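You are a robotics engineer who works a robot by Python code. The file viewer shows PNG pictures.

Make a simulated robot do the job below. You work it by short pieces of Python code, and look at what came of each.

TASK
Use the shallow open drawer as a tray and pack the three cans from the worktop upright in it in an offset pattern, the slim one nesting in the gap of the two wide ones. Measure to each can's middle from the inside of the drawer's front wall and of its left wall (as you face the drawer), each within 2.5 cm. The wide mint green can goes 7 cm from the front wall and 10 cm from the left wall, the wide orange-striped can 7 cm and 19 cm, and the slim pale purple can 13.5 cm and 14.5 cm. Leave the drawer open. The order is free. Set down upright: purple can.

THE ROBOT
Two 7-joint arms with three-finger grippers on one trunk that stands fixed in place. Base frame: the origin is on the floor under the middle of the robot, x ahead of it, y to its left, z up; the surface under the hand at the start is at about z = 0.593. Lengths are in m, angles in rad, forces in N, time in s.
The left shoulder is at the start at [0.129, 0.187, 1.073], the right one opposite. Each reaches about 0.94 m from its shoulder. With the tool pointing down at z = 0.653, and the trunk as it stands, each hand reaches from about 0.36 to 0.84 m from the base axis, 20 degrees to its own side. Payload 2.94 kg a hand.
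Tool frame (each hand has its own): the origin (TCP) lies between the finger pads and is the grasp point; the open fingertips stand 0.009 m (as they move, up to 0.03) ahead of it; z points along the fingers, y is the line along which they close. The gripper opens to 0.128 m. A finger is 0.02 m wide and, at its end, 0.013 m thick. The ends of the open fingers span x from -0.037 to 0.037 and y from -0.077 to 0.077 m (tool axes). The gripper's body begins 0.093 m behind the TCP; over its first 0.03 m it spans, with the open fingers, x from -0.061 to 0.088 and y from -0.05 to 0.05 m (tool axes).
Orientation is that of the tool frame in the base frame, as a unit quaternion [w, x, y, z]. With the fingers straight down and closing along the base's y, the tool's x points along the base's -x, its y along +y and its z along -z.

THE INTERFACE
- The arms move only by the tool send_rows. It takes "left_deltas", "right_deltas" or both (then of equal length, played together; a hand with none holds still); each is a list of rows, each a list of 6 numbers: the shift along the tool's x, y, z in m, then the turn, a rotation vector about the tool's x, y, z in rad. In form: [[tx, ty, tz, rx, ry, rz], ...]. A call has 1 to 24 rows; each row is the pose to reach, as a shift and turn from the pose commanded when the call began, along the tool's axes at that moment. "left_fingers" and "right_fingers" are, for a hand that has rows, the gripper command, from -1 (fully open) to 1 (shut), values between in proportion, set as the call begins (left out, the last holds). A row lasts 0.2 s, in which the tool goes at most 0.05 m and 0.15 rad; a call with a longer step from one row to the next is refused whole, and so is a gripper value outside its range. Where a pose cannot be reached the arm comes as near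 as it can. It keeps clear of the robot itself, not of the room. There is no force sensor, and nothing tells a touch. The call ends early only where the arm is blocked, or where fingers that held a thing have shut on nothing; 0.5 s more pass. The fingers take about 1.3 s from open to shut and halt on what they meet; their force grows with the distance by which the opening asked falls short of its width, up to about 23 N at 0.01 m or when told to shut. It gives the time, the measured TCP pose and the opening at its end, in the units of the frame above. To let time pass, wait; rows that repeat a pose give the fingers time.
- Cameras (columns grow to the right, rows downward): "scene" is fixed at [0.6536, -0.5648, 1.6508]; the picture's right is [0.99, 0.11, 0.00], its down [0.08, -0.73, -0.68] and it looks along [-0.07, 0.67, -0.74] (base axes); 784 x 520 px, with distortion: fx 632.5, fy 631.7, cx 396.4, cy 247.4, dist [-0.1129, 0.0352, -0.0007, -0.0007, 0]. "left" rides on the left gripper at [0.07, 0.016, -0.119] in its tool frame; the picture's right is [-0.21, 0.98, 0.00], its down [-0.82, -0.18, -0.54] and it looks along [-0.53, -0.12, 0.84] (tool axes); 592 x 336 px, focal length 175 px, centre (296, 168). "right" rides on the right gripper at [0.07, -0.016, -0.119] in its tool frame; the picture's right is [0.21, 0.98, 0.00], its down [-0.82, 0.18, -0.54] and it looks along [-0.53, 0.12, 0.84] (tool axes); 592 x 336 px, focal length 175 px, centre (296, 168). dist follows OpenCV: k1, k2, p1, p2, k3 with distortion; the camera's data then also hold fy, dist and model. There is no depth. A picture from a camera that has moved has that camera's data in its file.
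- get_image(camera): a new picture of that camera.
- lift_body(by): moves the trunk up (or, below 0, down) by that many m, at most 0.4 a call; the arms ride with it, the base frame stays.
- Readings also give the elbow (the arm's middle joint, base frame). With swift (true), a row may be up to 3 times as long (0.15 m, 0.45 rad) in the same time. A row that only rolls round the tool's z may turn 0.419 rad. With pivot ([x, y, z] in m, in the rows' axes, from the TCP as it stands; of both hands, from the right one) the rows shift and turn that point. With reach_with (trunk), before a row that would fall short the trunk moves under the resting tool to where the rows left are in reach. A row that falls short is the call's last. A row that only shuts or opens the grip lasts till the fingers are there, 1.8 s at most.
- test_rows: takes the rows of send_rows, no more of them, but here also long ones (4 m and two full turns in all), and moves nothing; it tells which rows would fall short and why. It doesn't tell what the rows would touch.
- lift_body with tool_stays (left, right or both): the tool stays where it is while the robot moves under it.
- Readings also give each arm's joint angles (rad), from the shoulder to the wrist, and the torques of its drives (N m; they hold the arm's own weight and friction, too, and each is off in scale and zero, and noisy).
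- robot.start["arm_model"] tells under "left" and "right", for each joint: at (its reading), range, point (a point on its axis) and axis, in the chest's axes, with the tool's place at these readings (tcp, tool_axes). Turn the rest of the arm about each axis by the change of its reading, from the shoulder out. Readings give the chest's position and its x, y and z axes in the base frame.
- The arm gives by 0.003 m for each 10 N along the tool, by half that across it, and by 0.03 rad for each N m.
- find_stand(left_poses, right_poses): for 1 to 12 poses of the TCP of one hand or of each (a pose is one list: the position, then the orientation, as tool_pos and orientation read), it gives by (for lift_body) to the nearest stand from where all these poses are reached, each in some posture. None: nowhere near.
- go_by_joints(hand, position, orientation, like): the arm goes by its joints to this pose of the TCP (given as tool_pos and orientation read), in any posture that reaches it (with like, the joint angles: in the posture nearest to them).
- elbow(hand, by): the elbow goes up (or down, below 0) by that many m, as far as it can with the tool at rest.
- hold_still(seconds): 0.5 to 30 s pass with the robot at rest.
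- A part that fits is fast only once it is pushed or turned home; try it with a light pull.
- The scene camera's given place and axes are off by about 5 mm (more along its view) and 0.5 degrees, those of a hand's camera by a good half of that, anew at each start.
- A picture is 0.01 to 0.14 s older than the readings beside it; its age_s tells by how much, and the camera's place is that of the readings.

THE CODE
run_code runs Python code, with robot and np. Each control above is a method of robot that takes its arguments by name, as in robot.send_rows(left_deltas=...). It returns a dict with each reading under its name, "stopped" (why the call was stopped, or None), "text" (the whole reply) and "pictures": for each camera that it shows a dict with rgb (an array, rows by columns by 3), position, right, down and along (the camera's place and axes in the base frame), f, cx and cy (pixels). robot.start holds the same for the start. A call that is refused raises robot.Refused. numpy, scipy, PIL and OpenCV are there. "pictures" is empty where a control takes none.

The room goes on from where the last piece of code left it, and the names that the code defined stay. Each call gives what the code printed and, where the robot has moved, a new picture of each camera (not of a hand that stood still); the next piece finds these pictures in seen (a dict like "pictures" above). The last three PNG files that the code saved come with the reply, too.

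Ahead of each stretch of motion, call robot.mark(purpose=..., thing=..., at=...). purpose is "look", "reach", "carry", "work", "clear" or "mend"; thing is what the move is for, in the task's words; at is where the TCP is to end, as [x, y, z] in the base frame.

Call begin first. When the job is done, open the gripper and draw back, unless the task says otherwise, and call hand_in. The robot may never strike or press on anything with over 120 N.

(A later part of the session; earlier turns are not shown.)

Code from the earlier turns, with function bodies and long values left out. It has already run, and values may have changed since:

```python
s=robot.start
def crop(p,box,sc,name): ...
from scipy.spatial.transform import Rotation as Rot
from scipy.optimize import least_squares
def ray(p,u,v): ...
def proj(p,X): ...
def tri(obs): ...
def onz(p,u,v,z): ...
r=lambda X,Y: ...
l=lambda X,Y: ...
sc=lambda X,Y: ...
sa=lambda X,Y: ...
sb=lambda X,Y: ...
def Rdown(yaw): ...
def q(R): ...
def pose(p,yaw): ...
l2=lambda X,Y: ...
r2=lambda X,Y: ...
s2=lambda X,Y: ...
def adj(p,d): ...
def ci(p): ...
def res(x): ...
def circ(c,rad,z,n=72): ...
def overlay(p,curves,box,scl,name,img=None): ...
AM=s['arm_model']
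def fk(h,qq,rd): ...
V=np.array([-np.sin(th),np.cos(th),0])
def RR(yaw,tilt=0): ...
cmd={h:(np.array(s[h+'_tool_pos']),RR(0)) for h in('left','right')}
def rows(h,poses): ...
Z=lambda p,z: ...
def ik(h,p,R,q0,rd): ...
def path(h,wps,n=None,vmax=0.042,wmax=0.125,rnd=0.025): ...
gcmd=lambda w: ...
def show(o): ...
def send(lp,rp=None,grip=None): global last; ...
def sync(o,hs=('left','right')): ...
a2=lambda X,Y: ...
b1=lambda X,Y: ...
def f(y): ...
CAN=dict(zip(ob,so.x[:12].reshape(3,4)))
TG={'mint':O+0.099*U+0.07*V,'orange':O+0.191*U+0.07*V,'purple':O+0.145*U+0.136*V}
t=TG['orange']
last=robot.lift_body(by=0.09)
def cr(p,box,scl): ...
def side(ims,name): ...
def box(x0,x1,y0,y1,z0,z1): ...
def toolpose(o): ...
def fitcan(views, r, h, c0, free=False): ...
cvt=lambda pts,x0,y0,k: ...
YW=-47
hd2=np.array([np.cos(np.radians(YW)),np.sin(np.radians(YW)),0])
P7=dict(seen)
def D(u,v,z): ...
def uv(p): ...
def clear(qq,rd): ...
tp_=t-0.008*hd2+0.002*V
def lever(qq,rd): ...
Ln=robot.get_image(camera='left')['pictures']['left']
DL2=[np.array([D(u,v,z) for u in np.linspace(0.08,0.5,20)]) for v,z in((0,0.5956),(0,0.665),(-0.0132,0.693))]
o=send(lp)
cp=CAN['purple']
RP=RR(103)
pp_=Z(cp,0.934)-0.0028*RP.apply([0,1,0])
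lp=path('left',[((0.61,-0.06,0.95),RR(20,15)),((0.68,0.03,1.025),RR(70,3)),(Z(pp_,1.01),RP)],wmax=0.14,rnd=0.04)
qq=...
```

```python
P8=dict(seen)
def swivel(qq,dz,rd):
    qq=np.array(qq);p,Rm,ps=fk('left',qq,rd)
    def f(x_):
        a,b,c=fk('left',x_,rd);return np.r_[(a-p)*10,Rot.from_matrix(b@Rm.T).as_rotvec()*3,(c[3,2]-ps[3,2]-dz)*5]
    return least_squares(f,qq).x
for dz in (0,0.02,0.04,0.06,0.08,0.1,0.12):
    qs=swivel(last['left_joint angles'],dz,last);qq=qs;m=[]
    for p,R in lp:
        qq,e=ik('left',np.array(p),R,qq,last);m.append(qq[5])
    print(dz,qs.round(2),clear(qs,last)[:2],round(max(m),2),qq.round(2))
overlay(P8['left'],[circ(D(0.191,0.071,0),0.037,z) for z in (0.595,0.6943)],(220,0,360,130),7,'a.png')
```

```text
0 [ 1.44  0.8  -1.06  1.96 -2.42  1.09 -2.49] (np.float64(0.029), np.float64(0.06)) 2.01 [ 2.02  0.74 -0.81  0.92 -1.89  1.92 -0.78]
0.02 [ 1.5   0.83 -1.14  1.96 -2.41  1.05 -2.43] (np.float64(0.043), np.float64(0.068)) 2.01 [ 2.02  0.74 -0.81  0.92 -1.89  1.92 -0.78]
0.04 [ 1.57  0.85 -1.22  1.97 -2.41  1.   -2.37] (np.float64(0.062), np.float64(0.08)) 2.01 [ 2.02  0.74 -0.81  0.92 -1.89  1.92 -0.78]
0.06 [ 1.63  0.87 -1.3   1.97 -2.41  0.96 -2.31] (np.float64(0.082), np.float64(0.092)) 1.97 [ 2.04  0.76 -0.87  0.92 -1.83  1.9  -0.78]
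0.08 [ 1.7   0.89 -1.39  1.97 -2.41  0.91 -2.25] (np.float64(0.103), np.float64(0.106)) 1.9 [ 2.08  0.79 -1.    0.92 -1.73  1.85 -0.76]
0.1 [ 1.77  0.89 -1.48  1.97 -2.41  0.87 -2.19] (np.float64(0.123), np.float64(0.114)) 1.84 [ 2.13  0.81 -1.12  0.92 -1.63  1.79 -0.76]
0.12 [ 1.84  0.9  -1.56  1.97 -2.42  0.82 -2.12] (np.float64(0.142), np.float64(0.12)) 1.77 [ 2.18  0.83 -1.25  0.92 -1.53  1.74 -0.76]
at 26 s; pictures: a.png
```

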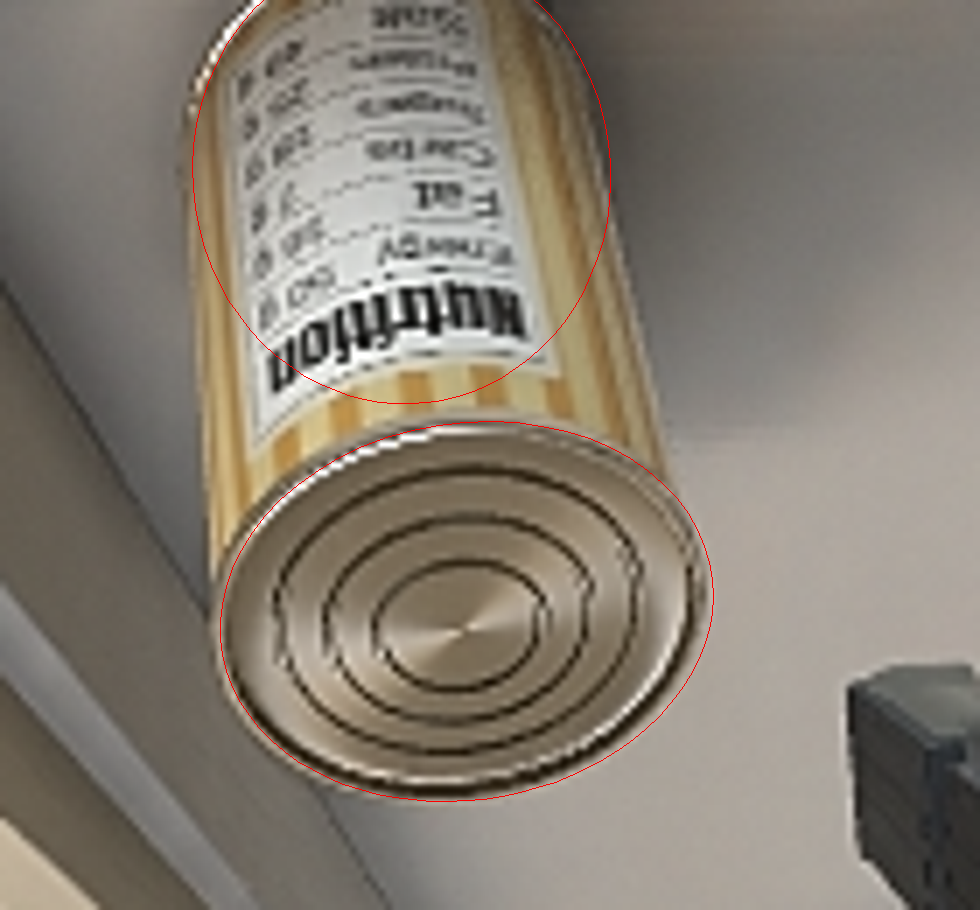

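```python
robot.mark(purpose='reach',thing='slim pale purple can',at=[float(a) for a in pp_])
last=robot.elbow(hand='left',by=0.15);show(last)
if last['stopped']:sync(last,('left',))
lp=path('left',[((0.61,-0.06,0.94),RR(20,15)),((0.68,0.03,1.02),RR(70,3)),(Z(pp_,1.01),RP)],wmax=0.14,rnd=0.04)
tt=robot.test_rows(left_deltas=rows('left',lp))['text'];print(len(lp),tt)
if 'every row' in tt:
    o=send(lp)
    Lh=robot.get_image(camera='left')['pictures']['left']
    overlay(Lh,[circ(CAN[n],CAN[n][2],z) for n in('purple','mint') for z in (0.871,CAN[n][3])],(180,40,460,260),5,'a.png')
```

```text
t 27.3
stopped None
left_tool_pos [0.5881, -0.0894, 0.7811]
left_orientation [0.3, 0.378, 0.866, -0.131]
left_finger_gap 0.0882
left_joint angles [1.56, 0.852, -1.215, 1.967, -2.41, 1.005, -2.375]
left_joint torques [21.07, 6.07, 11.3, 3.83, -0.68, -0.72, -0.04]
left_elbow [0.417, 0.3476, 0.9989]
right_tool_pos [0.468, -0.4, 1.1407]
chest position [0.0675, -0.0, 1.1305]
23 left hand would fall short: row 8, 9, 10, 11, 12, 13, 14, 15, 16, 17, 18, 19, 20, 21, 22, 23 (row 8: the arm would meet the robot's body; short by 0.009 m and 0.07 rad; the last pose is in reach with the trunk moved by 0.15 m; with reach_with the robot looks for a place from which the rows are in reach)
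at 27 s; pictures: scene
```

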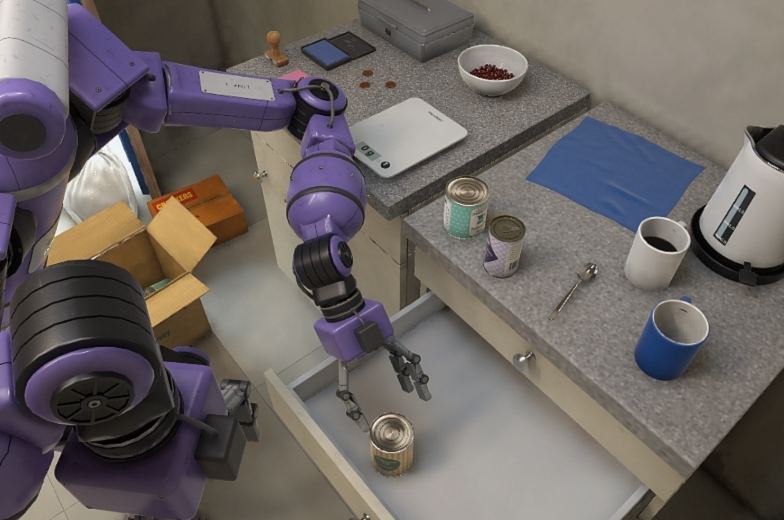

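```python
print(last['text'])
def RT(yaw,tilt,head):  # fingers lean toward 'head', hand rolled to 'yaw'
    return RR(head,tilt)*Rot.from_euler('z',head-yaw,degrees=True)
def sim(lp,pr=True):
    qq=np.array(last['left_joint angles'])
    for i,(p,R) in enumerate(lp):
        qq,e=ik('left',np.array(p),R,qq,last)
        if pr:print(i+1,uv(np.array(p)),qq.round(2),clear(qq,last)[0])
    return qq
sim(lp[:10])
lp=path('left',[((0.62,-0.05,0.93),RT(20,32,-42)),((0.69,0.04,1.02),RT(75,20,-35)),(Z(pp_,1.01),RP)],wmax=0.14,rnd=0.04)
print(len(lp),robot.test_rows(left_deltas=rows('left',lp[:24]))['text']);sim(lp)
```

```text
t: 27.3
left_tool_pos: [0.5881, -0.0894, 0.7811]
left_orientation: [0.3, 0.378, 0.866, -0.131]
left_finger_gap: 0.0882
left_joint angles: [1.56, 0.852, -1.215, 1.967, -2.41, 1.005, -2.375]
left_joint torques: [21.07, 6.07, 11.3, 3.83, -0.68, -0.72, -0.04]
left_elbow: [0.417, 0.3476, 0.9989]
left hand out of reach, approached as far as the arm can: row 1
right_tool_pos: [0.468, -0.4, 1.1407]
right_orientation: [0.003, -0.001, 1.0, 0.002]
right_finger_gap: 0.1279
right_joint angles: [1.737, 1.902, -0.651, 1.819, -1.164, 1.96, -2.609]
right_joint torques: [11.04, 15.27, 11.4, -3.64, 0.0, -0.35, 0.1]
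right_elbow: [0.1887, -0.5304, 1.2395]
trunk travel left (down, up): [-0.335, 0.212]
chest position: [0.0675, -0.0, 1.1305]
chest axes: [[0.8405, 0.0, -0.5418], [0.0, 1.0, -0.0001], [0.5418, 0.0, 0.8405]]
1 [0.1729 0.0735 0.7835] [ 1.56  0.85 -1.21  1.97 -2.42  1.02 -2.35] 0.06
2 [0.1726 0.0758 0.794 ] [ 1.58  0.84 -1.19  1.98 -2.4   1.1  -2.28] 0.064
3 [0.172  0.0797 0.8115] [ 1.61  0.81 -1.16  1.98 -2.37  1.22 -2.17] 0.071
4 [0.1715 0.0835 0.829 ] [ 1.65  0.79 -1.13  1.98 -2.33  1.33 -2.05] 0.08
5 [0.171  0.0874 0.8465] [ 1.68  0.76 -1.1   1.96 -2.29  1.45 -1.95] 0.089
6 [0.1704 0.0912 0.864 ] [ 1.72  0.73 -1.07  1.93 -2.23  1.55 -1.84] 0.099
7 [0.1699 0.0951 0.8815] [ 1.76  0.7  -1.05  1.88 -2.18  1.65 -1.74] 0.109
8 [0.1694 0.099  0.899 ] [ 1.8   0.67 -1.02  1.83 -2.12  1.74 -1.65] 0.12
9 [0.1688 0.1033 0.9163] [ 1.84  0.64 -0.99  1.77 -2.07  1.82 -1.56] 0.131
10 [0.1679 0.1099 0.9327] [ 1.87  0.62 -0.96  1.71 -2.02  1.88 -1.48] 0.141
23 left hand would fall short: row 16, 17, 18, 19, 20, 21, 22, 23 (row 16: the arm would meet the robot's body; short by 0.021 m and 0.14 rad; the last pose is in reach with the trunk moved by 0.15 m; with reach_with the robot looks for a place from which the rows are in reach)
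1 [0.1729 0.0739 0.7835] [ 1.56  0.85 -1.21  1.97 -2.41  1.01 -2.35] 0.06
2 [0.1726 0.0774 0.7941] [ 1.56  0.86 -1.18  1.98 -2.39  1.04 -2.29] 0.062
3 [0.172  0.0832 0.8116] [ 1.56  0.86 -1.13  1.99 -2.35  1.09 -2.19] 0.066
4 [0.1714 0.0889 0.8292] [ 1.57  0.86 -1.08  2.   -2.31  1.15 -2.08] 0.07
5 [0.1709 0.0947 0.8468] [ 1.57  0.86 -1.03  2.   -2.28  1.2  -1.97] 0.074
6 [0.1703 0.1005 0.8644] [ 1.59  0.86 -0.99  2.   -2.23  1.25 -1.86] 0.078
7 [0.1697 0.1063 0.8819] [ 1.6   0.86 -0.94  2.   -2.19  1.3  -1.74] 0.082
8 [0.1691 0.1122 0.8994] [ 1.61  0.86 -0.9   1.99 -2.15  1.35 -1.63] 0.087
9 [0.1684 0.1192 0.9164] [ 1.63  0.86 -0.86  1.98 -2.11  1.4  -1.53] 0.093
10 [0.1673 0.1291 0.932 ] [ 1.65  0.86 -0.82  1.95 -2.07  1.45 -1.43] 0.098
11 [0.1657 0.1426 0.9457] [ 1.66  0.86 -0.79  1.92 -2.04  1.49 -1.33] 0.105
12 [0.1639 0.1581 0.9585] [ 1.68  0.86 -0.76  1.89 -2.01  1.54 -1.24] 0.111
13 [0.162  0.1739 0.9711] [ 1.71  0.86 -0.74  1.84 -1.98  1.59 -1.15] 0.118
14 [0.1601 0.1897 0.9837] [ 1.73  0.86 -0.72  1.79 -1.95  1.63 -1.06] 0.126
15 [0.1583 0.2057 0.9962] [ 1.75  0.86 -0.7   1.73 -1.92  1.67 -0.97] 0.134
16 [0.1563 0.2223 1.0074] [ 1.78  0.86 -0.68  1.67 -1.9   1.72 -0.9 ] 0.142
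17 [0.1543 0.2412 1.0147] [ 1.81  0.85 -0.68  1.58 -1.88  1.76 -0.83] 0.151
18 [0.1521 0.2634 1.0165] [ 1.85  0.84 -0.69  1.47 -1.88  1.81 -0.79] 0.16
19 [0.1498 0.2875 1.0151] [ 1.89  0.82 -0.71  1.34 -1.88  1.86 -0.77] 0.17
20 [0.1474 0.3121 1.0129] [ 1.93  0.79 -0.74  1.18 -1.89  1.9  -0.77] 0.182
21 [0.1457 0.3297 1.0113] [ 1.97  0.76 -0.76  1.04 -1.9   1.92 -0.77] 0.192
22 [0.1447 0.3402 1.0103] [ 2.    0.74 -0.78  0.95 -1.91  1.94 -0.78] 0.199
23 [0.1444 0.3437 1.01  ] [ 2.01  0.73 -0.78  0.92 -1.92  1.94 -0.79] 0.202
at 27 s; pictures: scene
```

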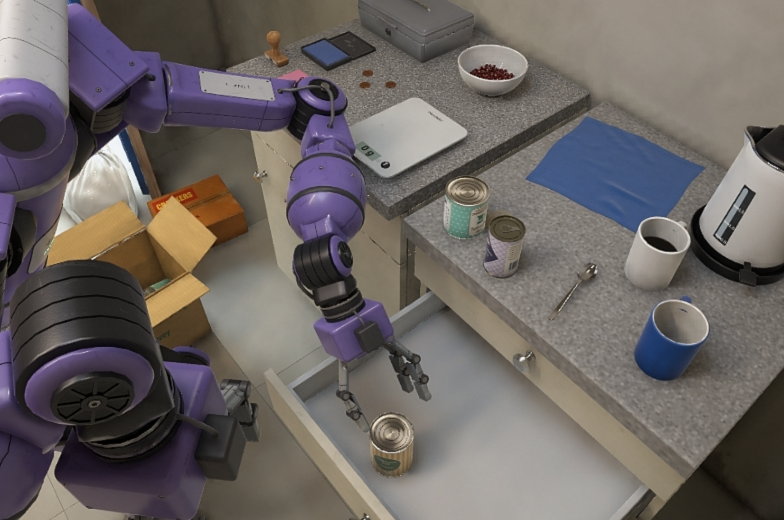

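```python
for yw in (-40,-30,-20,0,30,60,90,105,120,135):
    w=[((0.62,-0.05,0.93),RT(yw/2-10,32,-42)),((0.69,0.04,1.01),RT(yw,20,-35)),(Z(cp,1.0),RR(yw)),(Z(cp,0.934),RR(yw))]
    print('pick',yw,robot.test_rows(left_deltas=rows('left',w))['text'][:230])
for yw in (-90,-70,-50,0,30,60,75):
    w=[(Z(TG['purple'],0.78),RR(yw)),(Z(TG['purple'],0.658),RR(yw))]+[(Z(TG['purple'],z),RR(yw)) for z in np.arange(0.8,1.05,0.02)]
    print('place',yw,robot.test_rows(left_deltas=rows('left',w))['text'][:230])
```

```text
pick -40 left hand would fall short: row 2, 3, 4 (row 2: the arm would meet the robot's body; short by 0.048 m and 0.087 rad; the last pose is in reach with the trunk moved by 0.1 m; with reach_with the robot looks for a place from which t
pick -30 left hand would fall short: row 2, 3, 4 (row 2: the arm would meet the robot's body; short by 0.047 m and 0.07 rad; the last pose is in reach with the trunk moved by 0.1 m; with reach_with the robot looks for a place from which th
pick -20 left hand would fall short: row 2, 3, 4 (row 2: the arm would meet the robot's body; short by 0.035 m and 0.052 rad; the last pose is in reach with the trunk moved by 0.1 m; with reach_with the robot looks for a place from which t
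pick 0 left hand would fall short: row 2, 3, 4 (row 2: the arm would meet the robot's body; short by 0.024 m and 0.052 rad; the last pose is in reach with the trunk moved by 0.1 m; with reach_with the robot looks for a place from which t
pick 30 left hand would fall short: row 2, 3, 4 (row 2: the arm would meet the robot's body; short by 0.023 m and 0.087 rad; the last pose is in reach with the trunk moved by 0.1 m; with reach_with the robot looks for a place from which t
pick 60 left hand would fall short: row 2, 3, 4 (row 2: the arm would meet the robot's body; short by 0.024 m and 0.122 rad; the last pose is in reach with the trunk moved by 0.1 m; with reach_with the robot looks for a place from which t
pick 90 left hand would fall short: row 2, 3, 4 (row 2: the arm would meet the robot's body; short by 0.04 m and 0.279 rad; the last pose is in reach with the trunk moved by 0.1 m; with reach_with the robot looks for a place from which th
pick 105 left hand would fall short: row 2, 3, 4 (row 2: the arm would meet the robot's body; short by 0.033 m and 0.262 rad; the last pose is in reach with the trunk moved by 0.1 m; with reach_with the robot looks for a place from which t
pick 120 left hand would fall short: row 2, 3, 4 (row 2: the arm would meet the robot's body; short by 0.03 m and 0.262 rad; the last pose is in reach with the trunk moved by 0.1 m; with reach_with the robot looks for a place from which th
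pick 135 left hand would fall short: row 2, 3, 4 (row 2: the arm would meet the robot's body; short by 0.084 m and 2.967 rad; the last pose is in reach with the trunk moved by 0.15 m; with reach_with the robot looks for a place from which 
place -90 left hand would fall short: row 1, 2, 3, 4, 5, 6, 7, 8, 9, 10, 11, 12, 13, 14, 15 (row 1: the arm would meet the robot's body; short by 0.037 m and 0.541 rad; the last pose is in reach with the trunk moved by 0.15 m; with reach_wi
place -70 left hand would fall short: row 1, 2, 3, 4, 5, 6, 7, 8, 9, 10, 11, 12, 13, 14, 15 (row 1: the arm would meet the robot's body; short by 0.021 m and 0.244 rad; the last pose is in reach with the trunk moved by 0.15 m; with reach_wi
place -50 left hand would fall short: row 7, 8, 9, 10, 11, 12, 13, 14, 15 (row 7: the arm would meet the robot's body; short by 0.017 m and 0.0 rad; the last pose is in reach with the trunk moved by 0.15 m; with reach_with the robot looks f
place 0 left hand would fall short: row 7, 8, 9, 10, 11, 12, 13, 14, 15 (row 7: the arm would meet the robot's body; short by 0.018 m and 0.0 rad; the last pose is in reach with the trunk moved by 0.15 m; with reach_with the robot looks f
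place 30 left hand would fall short: row 7, 8, 9, 10, 11, 12, 13, 14, 15 (row 7: the arm would meet the robot's body; short by 0.017 m and 0.0 rad; the last pose is in reach with the trunk moved by 0.15 m; with reach_with the robot looks f
place 60 left hand would fall short: row 7, 8, 9, 10, 11, 12, 13, 14, 15 (row 7: the arm would meet the robot's body; short by 0.018 m and 0.0 rad; the last pose is in reach with the trunk moved by 0.15 m; with reach_with the robot looks f
place 75 left hand would fall short: row 7, 8, 9, 10, 11, 12, 13, 14, 15 (row 7: the arm would meet the robot's body; short by 0.018 m and 0.0 rad; the last pose is in reach with the trunk moved by 0.15 m; with reach_with the robot looks f
at 27 s; pictures: scene
```

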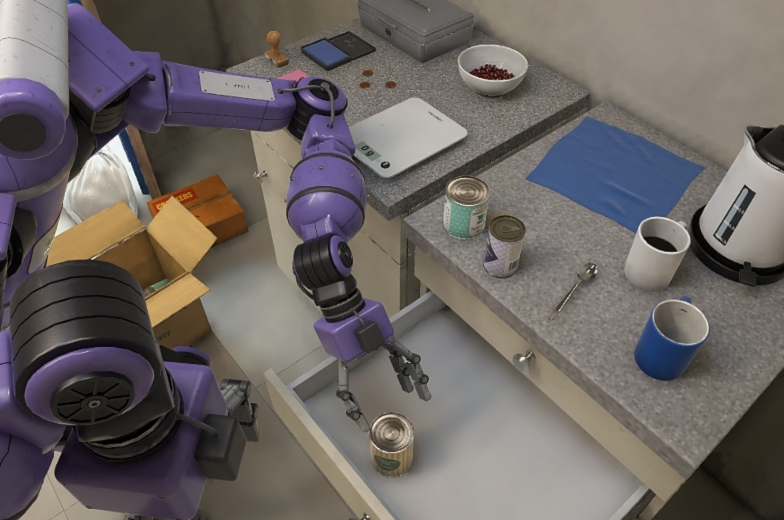

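```python
PS=lambda p,R:[float(a) for a in list(p)+q(R)]
cm=CAN['mint']
sets={'p hover':[PS(Z(cp,1.0),RP)],'p pick':[PS(Z(cp,0.934),RP)],'p mid':[PS((0.69,0.04,1.0),RP)],'p over':[PS(Z(TG['purple'],0.95),RR(68))],'p place':[PS(Z(TG['purple'],0.657),RR(68))],
'm hover':[PS(Z(cm,0.995),RR(20))],'m pick':[PS(Z(cm,0.928),RR(20))],'m place':[PS(Z(TG['mint'],0.65),RR(0))]}
for k,v in sets.items():print(k,robot.find_stand(left_poses=v)['text'])
print('all',robot.find_stand(left_poses=sum(sets.values(),[]))['text'])
def ikc(p,R,q0,rd,q1max):
    lo,hi=np.array(AM['left']['range']).T;hi=hi.copy();hi[0]=q1max
    def f(qq):
        a,b,_=fk('left',qq,rd);return np.r_[(a-p)*10,Rot.from_matrix(b@R.as_matrix().T).as_rotvec()*3,0.002*(qq-q0)]
    so=least_squares(f,np.clip(q0,lo+1e-4,hi-1e-4),bounds=(lo,hi));return so.x.round(2),round(np.linalg.norm(so.fun[:6]),4)
for z in (0.86,0.88,0.9,0.92,0.94):print(z,ikc(Z(TG['purple'],z),RR(0),np.array(last['left_joint angles']),last,1.57))
```

```text
p hover by: None
p pick by: 0.1
p mid by: None
p over by: 0.1
p place by: -0.1
m hover by: 0.1
m pick by: 0.1
m place by: 0.0
all by: None
0.86 (array([ 1.57,  0.51, -0.63,  1.56, -2.14,  2.01, -2.07]), np.float64(0.0509))
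0.88 (array([ 1.57,  0.53, -0.61,  1.6 , -2.12,  2.01, -2.06]), np.float64(0.1696))
0.9 (array([ 1.57,  0.55, -0.59,  1.64, -2.09,  2.01, -2.05]), np.float64(0.2884))
0.92 (array([ 1.57,  0.57, -0.57,  1.67, -2.07,  2.01, -2.03]), np.float64(0.4073))
0.94 (array([ 1.57,  0.58, -0.55,  1.7 , -2.05,  2.01, -2.02]), np.float64(0.5264))
at 27 s; pictures: scene
```

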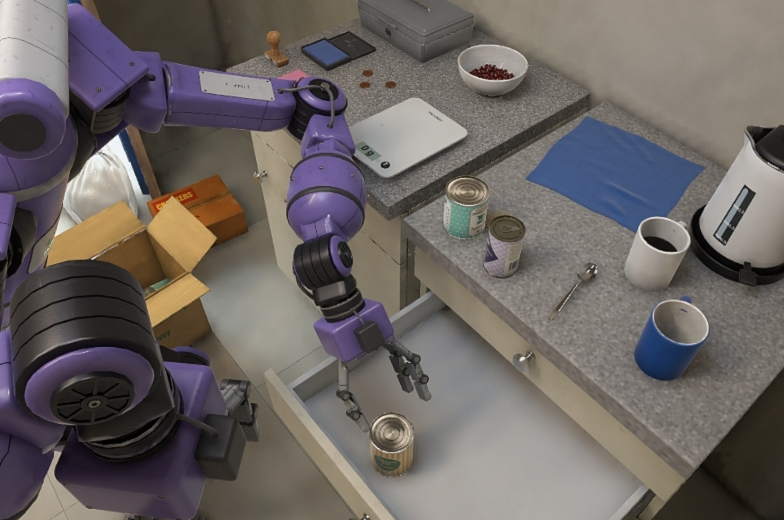

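```python
import re
def need(p,R):
    tt=robot.test_rows(left_deltas=rows('left',[(p,R)]))['text']
    if 'every row' in tt:return 'ok'
    m=re.search(r'trunk moved by ([-0-9.]+)',tt);return m.group(1) if m else tt[30:200]
for nm,xy,R in(('purple',cp,RP),('pre',(0.765,0.05),RP),('mid',(0.70,0.03),RP),('over',TG['purple'],RR(68)),('mint',cm,RR(20)),('mover',TG['mint'],RR(0))):
    print(nm,[(z,need(Z(xy,z),R)) for z in (0.9,0.92,0.94,0.96,0.98,1.0)])
# emulate a higher trunk by moving the target the other way in the chest's frame
def chest(by):
    a=np.arcsin(0.5418)-by*np.radians(3.5)/0.07
    return {'chest position':[0.0675-by*0.0122/0.07*1.1,0,1.1305+by*0.0665/0.07],'chest axes':[[np.cos(a),0,-np.sin(a)],[0,1,0],[np.sin(a),0,np.cos(a)]]}
def emu(p,R,by):
    c=chest(by);A=np.array(c['chest axes']).T;B=np.array(last['chest axes']).T;M=Rot.from_matrix(B@A.T)
    return np.array(last['chest position'])+M.apply(np.array(p)-c['chest position']),M*R
for by in (0.1,0.125,0.15,0.175,0.2):
    print(by,[(nm,need(*emu(p,R,by))) for nm,p,R in(('pplace',Z(TG['purple'],0.655),RR(68)),('mplace',Z(TG['mint'],0.648),RR(0)),('ppick',Z(cp,0.934),RP),('plift',Z(cp,0.96),RP),('phover',Z(cp,0.995),RP),('mhover',Z(cm,0.99),RR(20)))])
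```

```text
purple [(0.9, '0.1'), (0.92, '0.1'), (0.94, '0.1'), (0.96, '0.1'), (0.98, '0.15'), (1.0, '0.15')]
pre [(0.9, "w 1 (row 1: the arm would meet the robot's body; short by 0.051 m and 0.524 rad; no clear posture reaches the last pose from here; it does with the tool turned by [0.122,"), (0.92, "w 1 (row 1: the arm would meet the robot's body; short by 0.07 m and 0.698 rad; no clear posture reaches the last pose from here; it does with the tool turned by [0.122, "), (0.94, "w 1 (row 1: the arm would meet the robot's body; short by 0.078 m and 0.733 rad; no clear posture reaches the last pose from here; it does with the tool turned by [0.122,"), (0.96, "w 1 (row 1: the arm would meet the robot's body; short by 0.085 m and 0.785 rad; no clear posture reaches the last pose from here; it does with the tool turned by [0.122,"), (0.98, "w 1 (row 1: the arm would meet the robot's body; short by 0.105 m and 0.925 rad; no clear posture reaches the last pose from here; it does with the tool turned by [-0.279"), (1.0, "w 1 (row 1: the arm would meet the robot's body; short by 0.115 m and 0.977 rad; no clear posture reaches the last pose from here; with reach_with the robot looks for a p")]
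mid [(0.9, '0.1'), (0.92, '0.1'), (0.94, '0.1'), (0.96, '0.15'), (0.98, '0.15'), (1.0, '0.15')]
over [(0.9, '0.05'), (0.92, '0.05'), (0.94, '0.1'), (0.96, '0.1'), (0.98, '0.1'), (1.0, '0.1')]
mint [(0.9, 'ok'), (0.92, 'ok'), (0.94, '0.05'), (0.96, '0.05'), (0.98, '0.05'), (1.0, '0.1')]
mover [(0.9, '0.05'), (0.92, '0.05'), (0.94, '0.1'), (0.96, '0.1'), (0.98, '0.1'), (1.0, '0.1')]
0.1 [('pplace', 'ok'), ('mplace', 'ok'), ('ppick', 'ok'), ('plift', '0.05'), ('phover', "w 1 (row 1: the arm would meet the robot's body; short by 0.021 m and 0.209 rad; no clear posture reaches the last pose from here; it does with the tool turned by [0.052,"), ('mhover', 'ok')]
0.125 [('pplace', 'ok'), ('mplace', 'ok'), ('ppick', 'ok'), ('plift', 'ok'), ('phover', '0.05'), ('mhover', 'ok')]
0.15 [('pplace', 'ok'), ('mplace', 'ok'), ('ppick', 'ok'), ('plift', 'ok'), ('phover', 'ok'), ('mhover', 'ok')]
0.175 [('pplace', 'ok'), ('mplace', 'ok'), ('ppick', 'ok'), ('plift', 'ok'), ('phover', 'ok'), ('mhover', 'ok')]
0.2 [('pplace', '-0.1'), ('mplace', 'ok'), ('ppick', 'ok'), ('plift', 'ok'), ('phover', 'ok'), ('mhover', 'ok')]
at 27 s; pictures: scene
```

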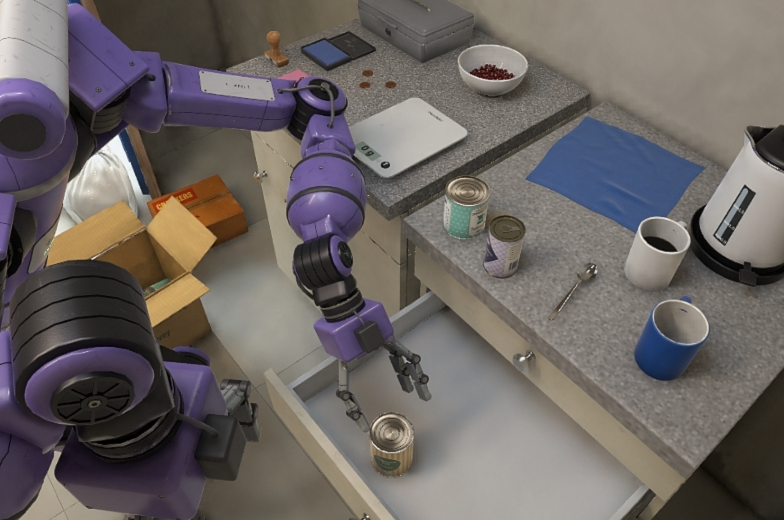

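```python
robot.mark(purpose='reach',thing='slim pale purple can',at=[float(a) for a in pp_])
last=robot.lift_body(by=0.15);print(last['text']);sync(last)
lp=path('left',[((0.66,0.02,1.0),RT(50,20,-38)),(Z(pp_,0.995),RP)],wmax=0.14,rnd=0.04)
rest=[(pp_,RP),(Z(pp_,0.96),RP),((0.66,0.03,0.96),RR(80)),(Z(TG['purple'],0.9),RR(68)),(Z(TG['purple'],0.655),RR(68))]
print(len(lp),robot.test_rows(left_deltas=rows('left',lp[:24]))['text'])
print(robot.test_rows(left_deltas=rows('left',lp[1::3]+[lp[-1]]+rest))['text']);sim(lp[1::3]+[lp[-1]]+rest)
```

```text
t: 29.7
left_tool_pos: [0.5873, -0.0894, 0.9286]
left_orientation: [0.298, 0.377, 0.867, -0.131]
left_finger_gap: 0.0882
left_joint angles: [1.445, 0.778, -1.319, 1.829, -2.335, 0.878, -2.398]
left_joint torques: [23.47, 7.12, 11.27, 3.55, -0.52, -0.68, -0.1]
left_elbow: [0.3915, 0.3379, 1.1774]
right_tool_pos: [0.4691, -0.4007, 1.2884]
right_orientation: [0.0, -0.001, 1.0, 0.002]
right_finger_gap: 0.1279
right_joint angles: [1.508, 1.698, -0.618, 1.712, -1.265, 2.011, -2.615]
right_joint torques: [16.06, 17.44, 12.55, -2.53, 0.07, -0.1, 0.14]
right_elbow: [0.196, -0.526, 1.3744]
trunk travel left (down, up): [-0.485, 0.062]
chest position: [0.0299, -0.0014, 1.2802]
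chest axes: [[0.9407, 0.0001, -0.3394], [-0.0001, 1.0, 0.0001], [0.3394, -0.0001, 0.9407]]
23 every row is in reach
every row is in reach
1 [0.171  0.0792 0.9331] [ 1.44  0.78 -1.29  1.83 -2.32  0.91 -2.33] 0.245
2 [0.1651 0.1096 0.9499] [ 1.42  0.79 -1.2   1.81 -2.26  1.04 -2.04] 0.244
3 [0.1591 0.1401 0.9668] [ 1.42  0.79 -1.11  1.76 -2.17  1.17 -1.74] 0.247
4 [0.1532 0.1705 0.9836] [ 1.43  0.79 -1.02  1.68 -2.06  1.28 -1.47] 0.252
5 [0.148  0.205  0.9977] [ 1.45  0.78 -0.96  1.56 -1.97  1.38 -1.24] 0.259
6 [0.1462 0.2602 0.9979] [ 1.51  0.73 -0.94  1.31 -1.93  1.49 -1.05] 0.271
7 [0.1449 0.3186 0.9959] [ 1.61  0.61 -0.94  0.89 -1.9   1.58 -0.94] 0.292
8 [0.1444 0.3437 0.995 ] [ 1.69  0.52 -0.95  0.6  -1.9   1.59 -0.95] 0.311
9 [0.1444 0.3437 0.995 ] [ 1.69  0.52 -0.95  0.6  -1.9   1.59 -0.95] 0.311
10 [0.1444 0.3437 0.934 ] [ 1.64  0.45 -0.96  0.47 -1.92  1.49 -1.01] 0.291
11 [0.1444 0.3437 0.96  ] [ 1.66  0.49 -0.96  0.54 -1.91  1.53 -0.98] 0.298
12 [0.1404 0.2072 0.96  ] [ 1.53  0.59 -0.99  1.21 -1.9   1.63 -0.88] 0.261
13 [0.145 0.136 0.9  ] [ 1.47  0.51 -1.07  1.29 -1.95  1.56 -0.94] 0.232
14 [0.145 0.136 0.655] [ 1.32  0.09 -1.16  0.39 -2.03  1.06 -1.35] 0.256
at 30 s; pictures: scene, right, left
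```

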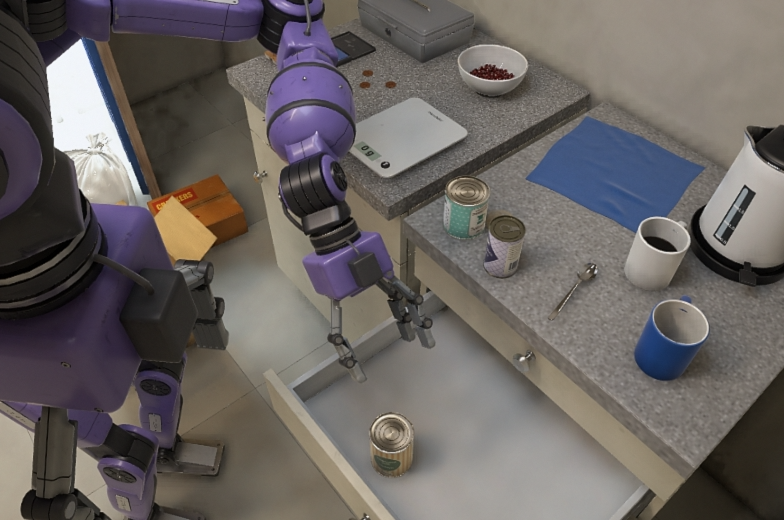

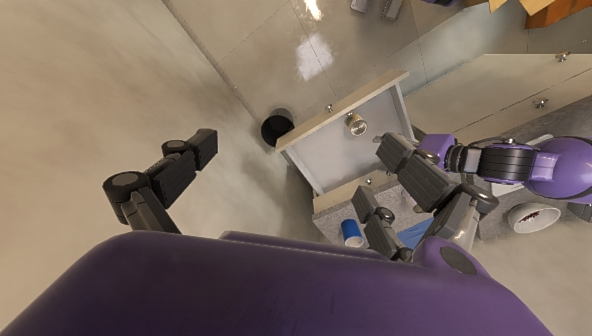

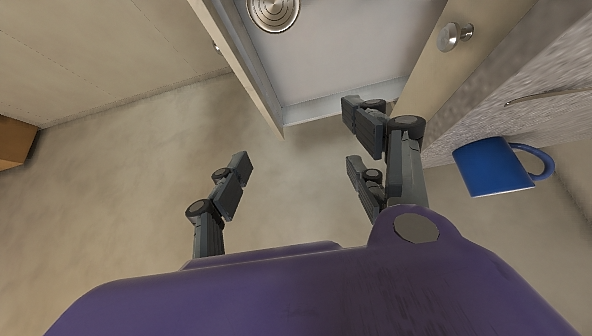

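```python
lp=path('left',[((0.66,0.02,1.01),RT(50,20,-38)),(Z(pp_,1.005),RP)],wmax=0.14,rnd=0.04)
tt=robot.test_rows(left_deltas=rows('left',lp))['text'];print(len(lp),tt)
if 'every row' in tt:
    o=send(lp)
    Lh=robot.get_image(camera='left')['pictures']['left']
    overlay(Lh,[circ(CAN[n],CAN[n][2],z) for n in('purple','mint') for z in (0.871,CAN[n][3])],(180,40,460,260),5,'a.png')
print(cmd['left'][0],q(cmd['left'][1]))
```

```text
23 every row is in reach
t 35.4
stopped None
left_tool_pos [0.7566, 0.1265, 1.0081]
left_orientation [-0.001, 0.782, -0.623, 0.002]
left_finger_gap 0.0882
left_joint angles [1.609, 0.44, -0.511, 0.623, -2.318, 1.73, -1.012]
left_joint torques [30.5, 9.13, 4.42, 6.73, 0.09, 0.02, 0.03]
left_elbow [0.4289, 0.2137, 1.2118]
right_tool_pos [0.4676, -0.4023, 1.2898]
chest position [0.028, 0.0002, 1.2814]
[0.7588 0.1243 1.005 ] [np.float64(0.0), np.float64(-0.7826081568524139), np.float64(0.6225146366376195), np.float64(0.0)]
at 35 s; pictures: scene, left, a.png
```

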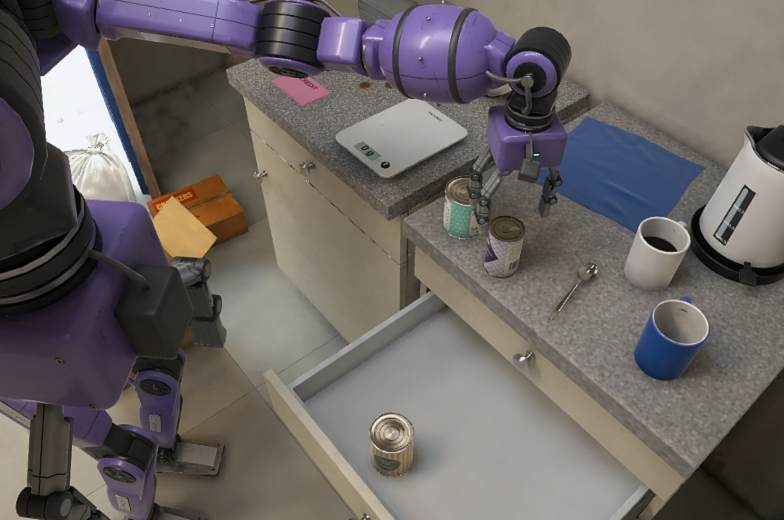

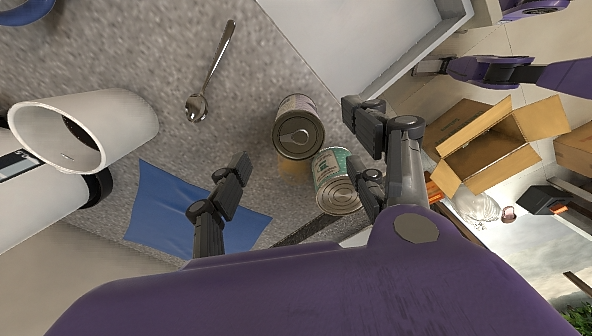

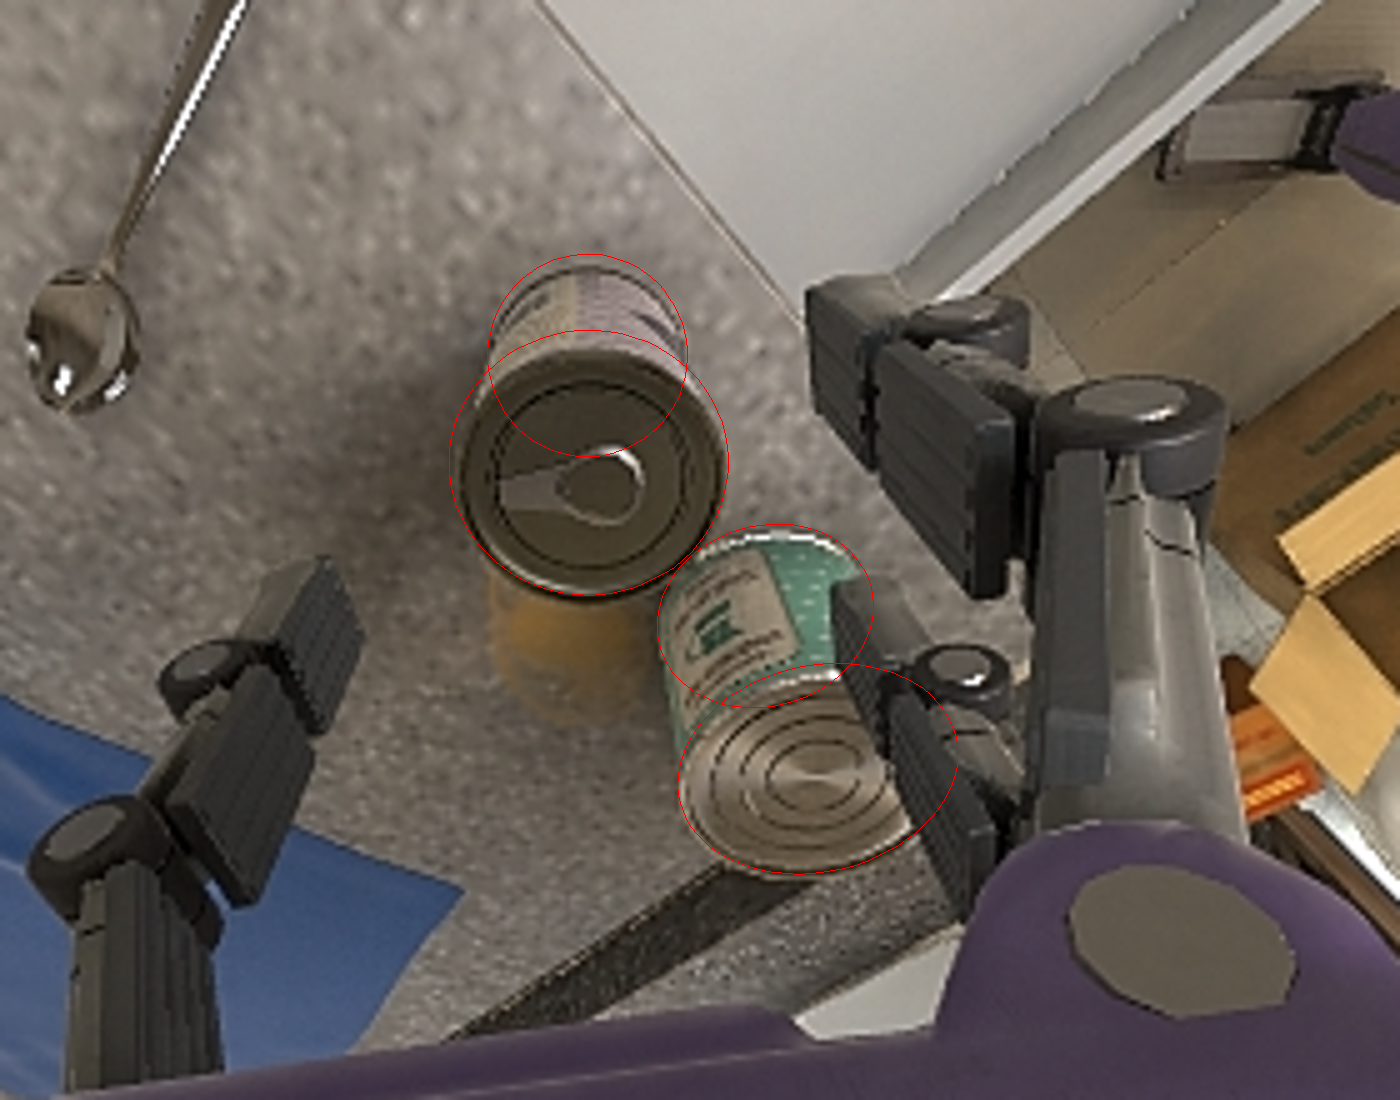

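```python
cmd['left']=(np.array(last['left_tool_pos']),cmd['left'][1])
pp_=np.array([0.758,0.1261,0.932])
lp=path('left',[(pp_,RP)],vmax=0.028)
tt=robot.test_rows(left_deltas=rows('left',lp))['text'];print(len(lp),tt)
if 'every row' in tt:
  o=send(lp)
  if not o['stopped'] and np.linalg.norm(np.array(o['left_tool_pos'])-pp_)<0.005:
    o=send([cmd['left']],grip=1.0);g_pu=o
    Lg=robot.get_image(camera='left')['pictures']['left']
    overlay(Lg,[circ((0.7553,0.1255),0.0289,z) for z in (0.871,0.9567)],(190,60,420,240),6,'a.png')
```

```text
5 every row is in reach
t 36.8
stopped None
left_tool_pos [0.7587, 0.1237, 0.9324]
left_orientation [-0.001, 0.782, -0.624, 0.002]
left_finger_gap 0.0882
left_joint angles [1.578, 0.375, -0.557, 0.464, -2.32, 1.56, -1.068]
left_joint torques [30.31, 9.2, 3.42, 6.25, -0.09, 0.11, 0.0]
left_elbow [0.4284, 0.1928, 1.1962]
right_tool_pos [0.4677, -0.4024, 1.2898]
chest position [0.0281, 0.0001, 1.2814]
t 38.2
stopped None
left_tool_pos [0.7596, 0.1232, 0.9311]
left_orientation [-0.003, 0.784, -0.621, 0.002]
left_finger_gap 0.0513
left_joint angles [1.576, 0.377, -0.557, 0.466, -2.32, 1.559, -1.061]
left_joint torques [30.74, 8.12, 3.86, 6.17, 0.03, 0.04, 0.05]
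left_elbow [0.428, 0.1944, 1.1904]
right_tool_pos [0.4677, -0.4023, 1.2897]
chest position [0.0281, 0.0002, 1.2814]
at 38 s; pictures: scene, left, a.png
```

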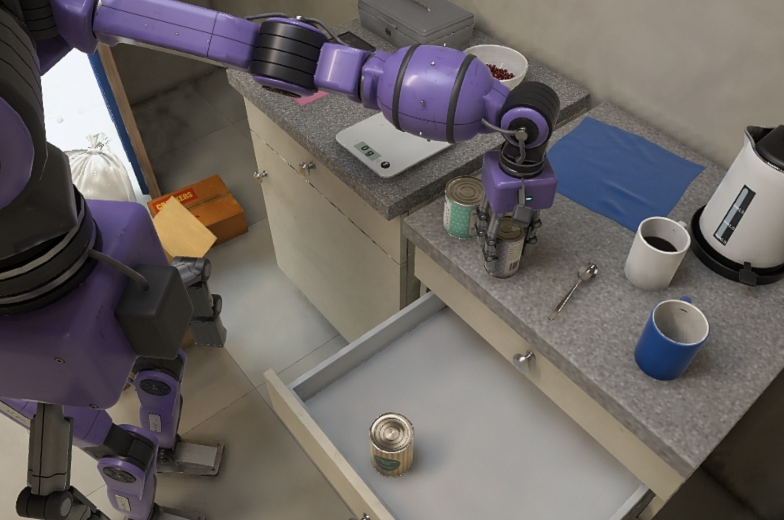

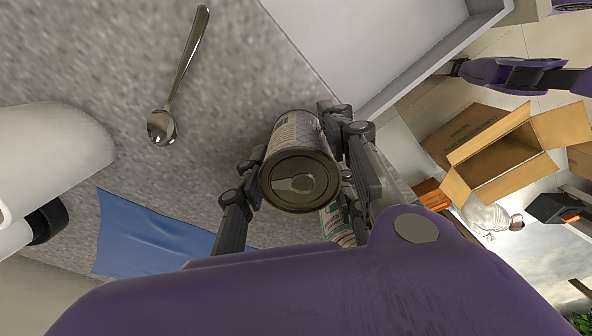

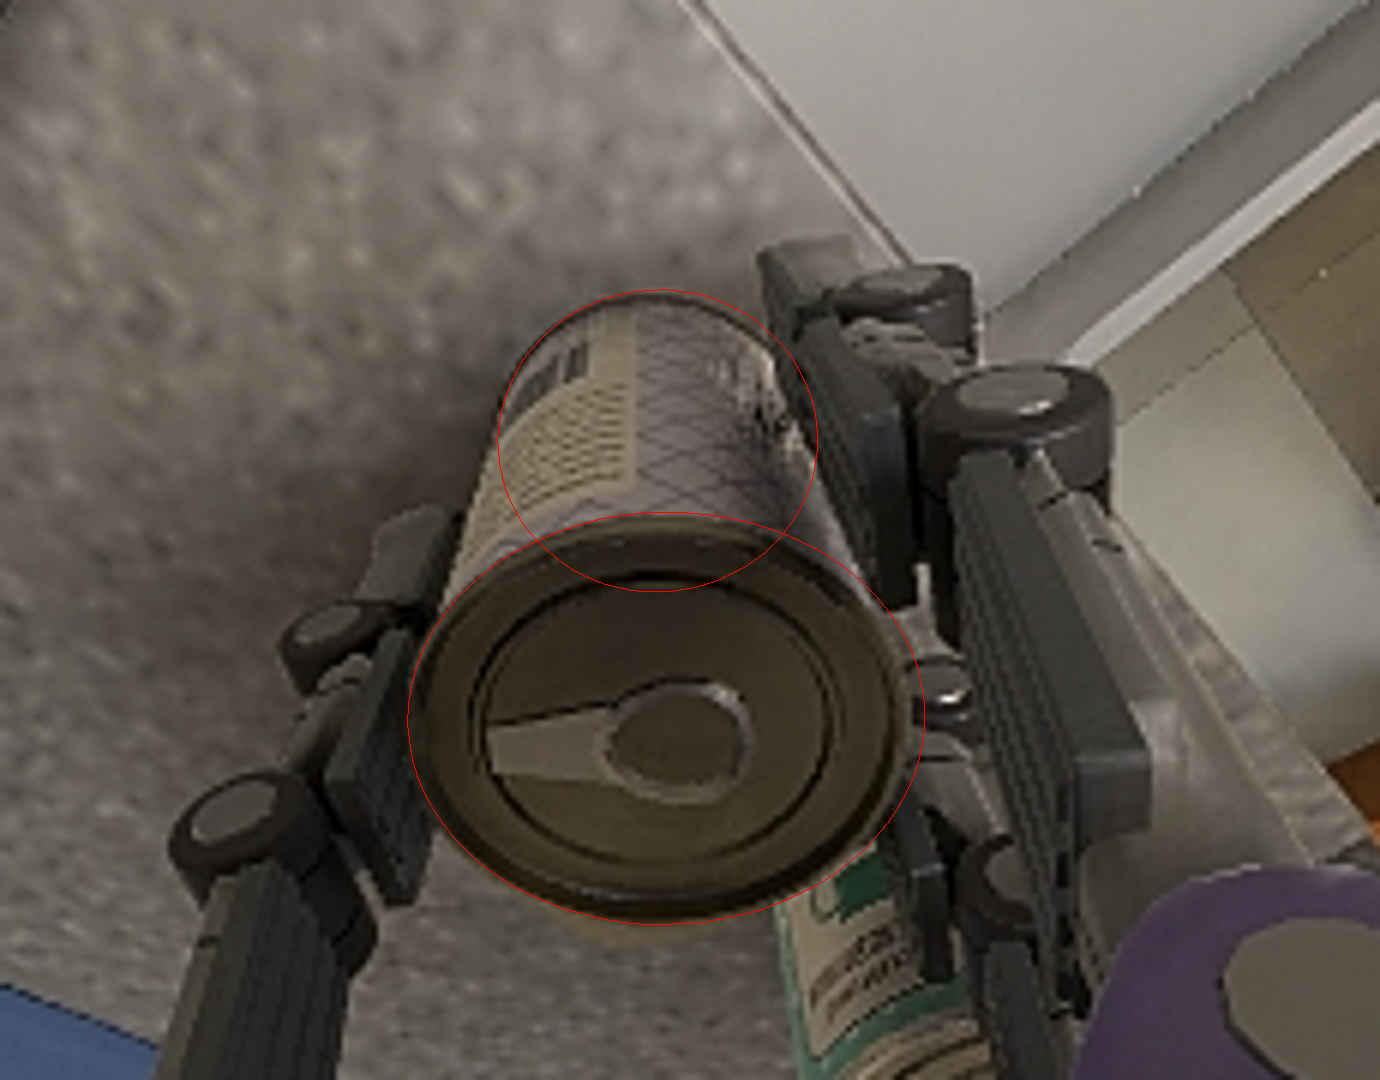

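```python
RPl=RR(60);tpp=TG['purple']-0.003*RPl.apply([0,1,0]);tpp[2]=0
lp=path('left',[(Z(pp_-[0.003,0.003,0],0.968),RP),((0.68,0.045,0.966),RR(85)),(Z(tpp,0.91),RR(63)),(Z(tpp,0.765),RPl)],vmax=0.034,rnd=0.015)
tt=robot.test_rows(left_deltas=rows('left',lp+[(Z(tpp,z),RPl) for z in(0.73,0.7,0.67,0.652)]))['text'];print(len(lp),tt)
if 'every row' in tt:
    robot.mark(purpose='carry',thing='slim pale purple can',at=[float(tpp[0]),float(tpp[1]),0.655])
    o=send(lp);print(cmd['left'][0])
    Lh=robot.get_image(camera='left')['pictures']['left']
    DL3=[np.array([D(u,0,z) for u in np.linspace(0.0,0.3,20)]) for z in(0.5956,0.665)]+[np.array([D(0,v,z) for v in np.linspace(0.0,0.3,20)]) for z in(0.5956,0.665)]
    overlay(Lh,DL3+[circ(D(0.191,0.070,0),0.037,z) for z in (0.595,0.6943)],(100,0,592,260),3,'a.png')
    side([cr(Lg,(190,50,420,240),4),cr(Lh,(190,50,420,240),4)],'b.png')
```

```text
15 every row is in reach
t 41.7
stopped None
left_tool_pos [0.6174, -0.0273, 0.7641]
left_orientation [0.002, -0.5, 0.866, -0.005]
left_finger_gap 0.0513
left_joint angles [1.236, 0.265, -0.848, 0.953, -2.325, 1.442, -1.314]
left_joint torques [27.43, 2.78, 6.45, 6.23, 0.02, -0.05, -0.03]
left_elbow [0.3664, 0.1896, 1.0641]
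right_tool_pos [0.4679, -0.4023, 1.2898]
chest position [0.0281, 0.0002, 1.2818]
[ 0.6159 -0.0253  0.765 ]
at 42 s; pictures: scene, left, a.png, b.png
```

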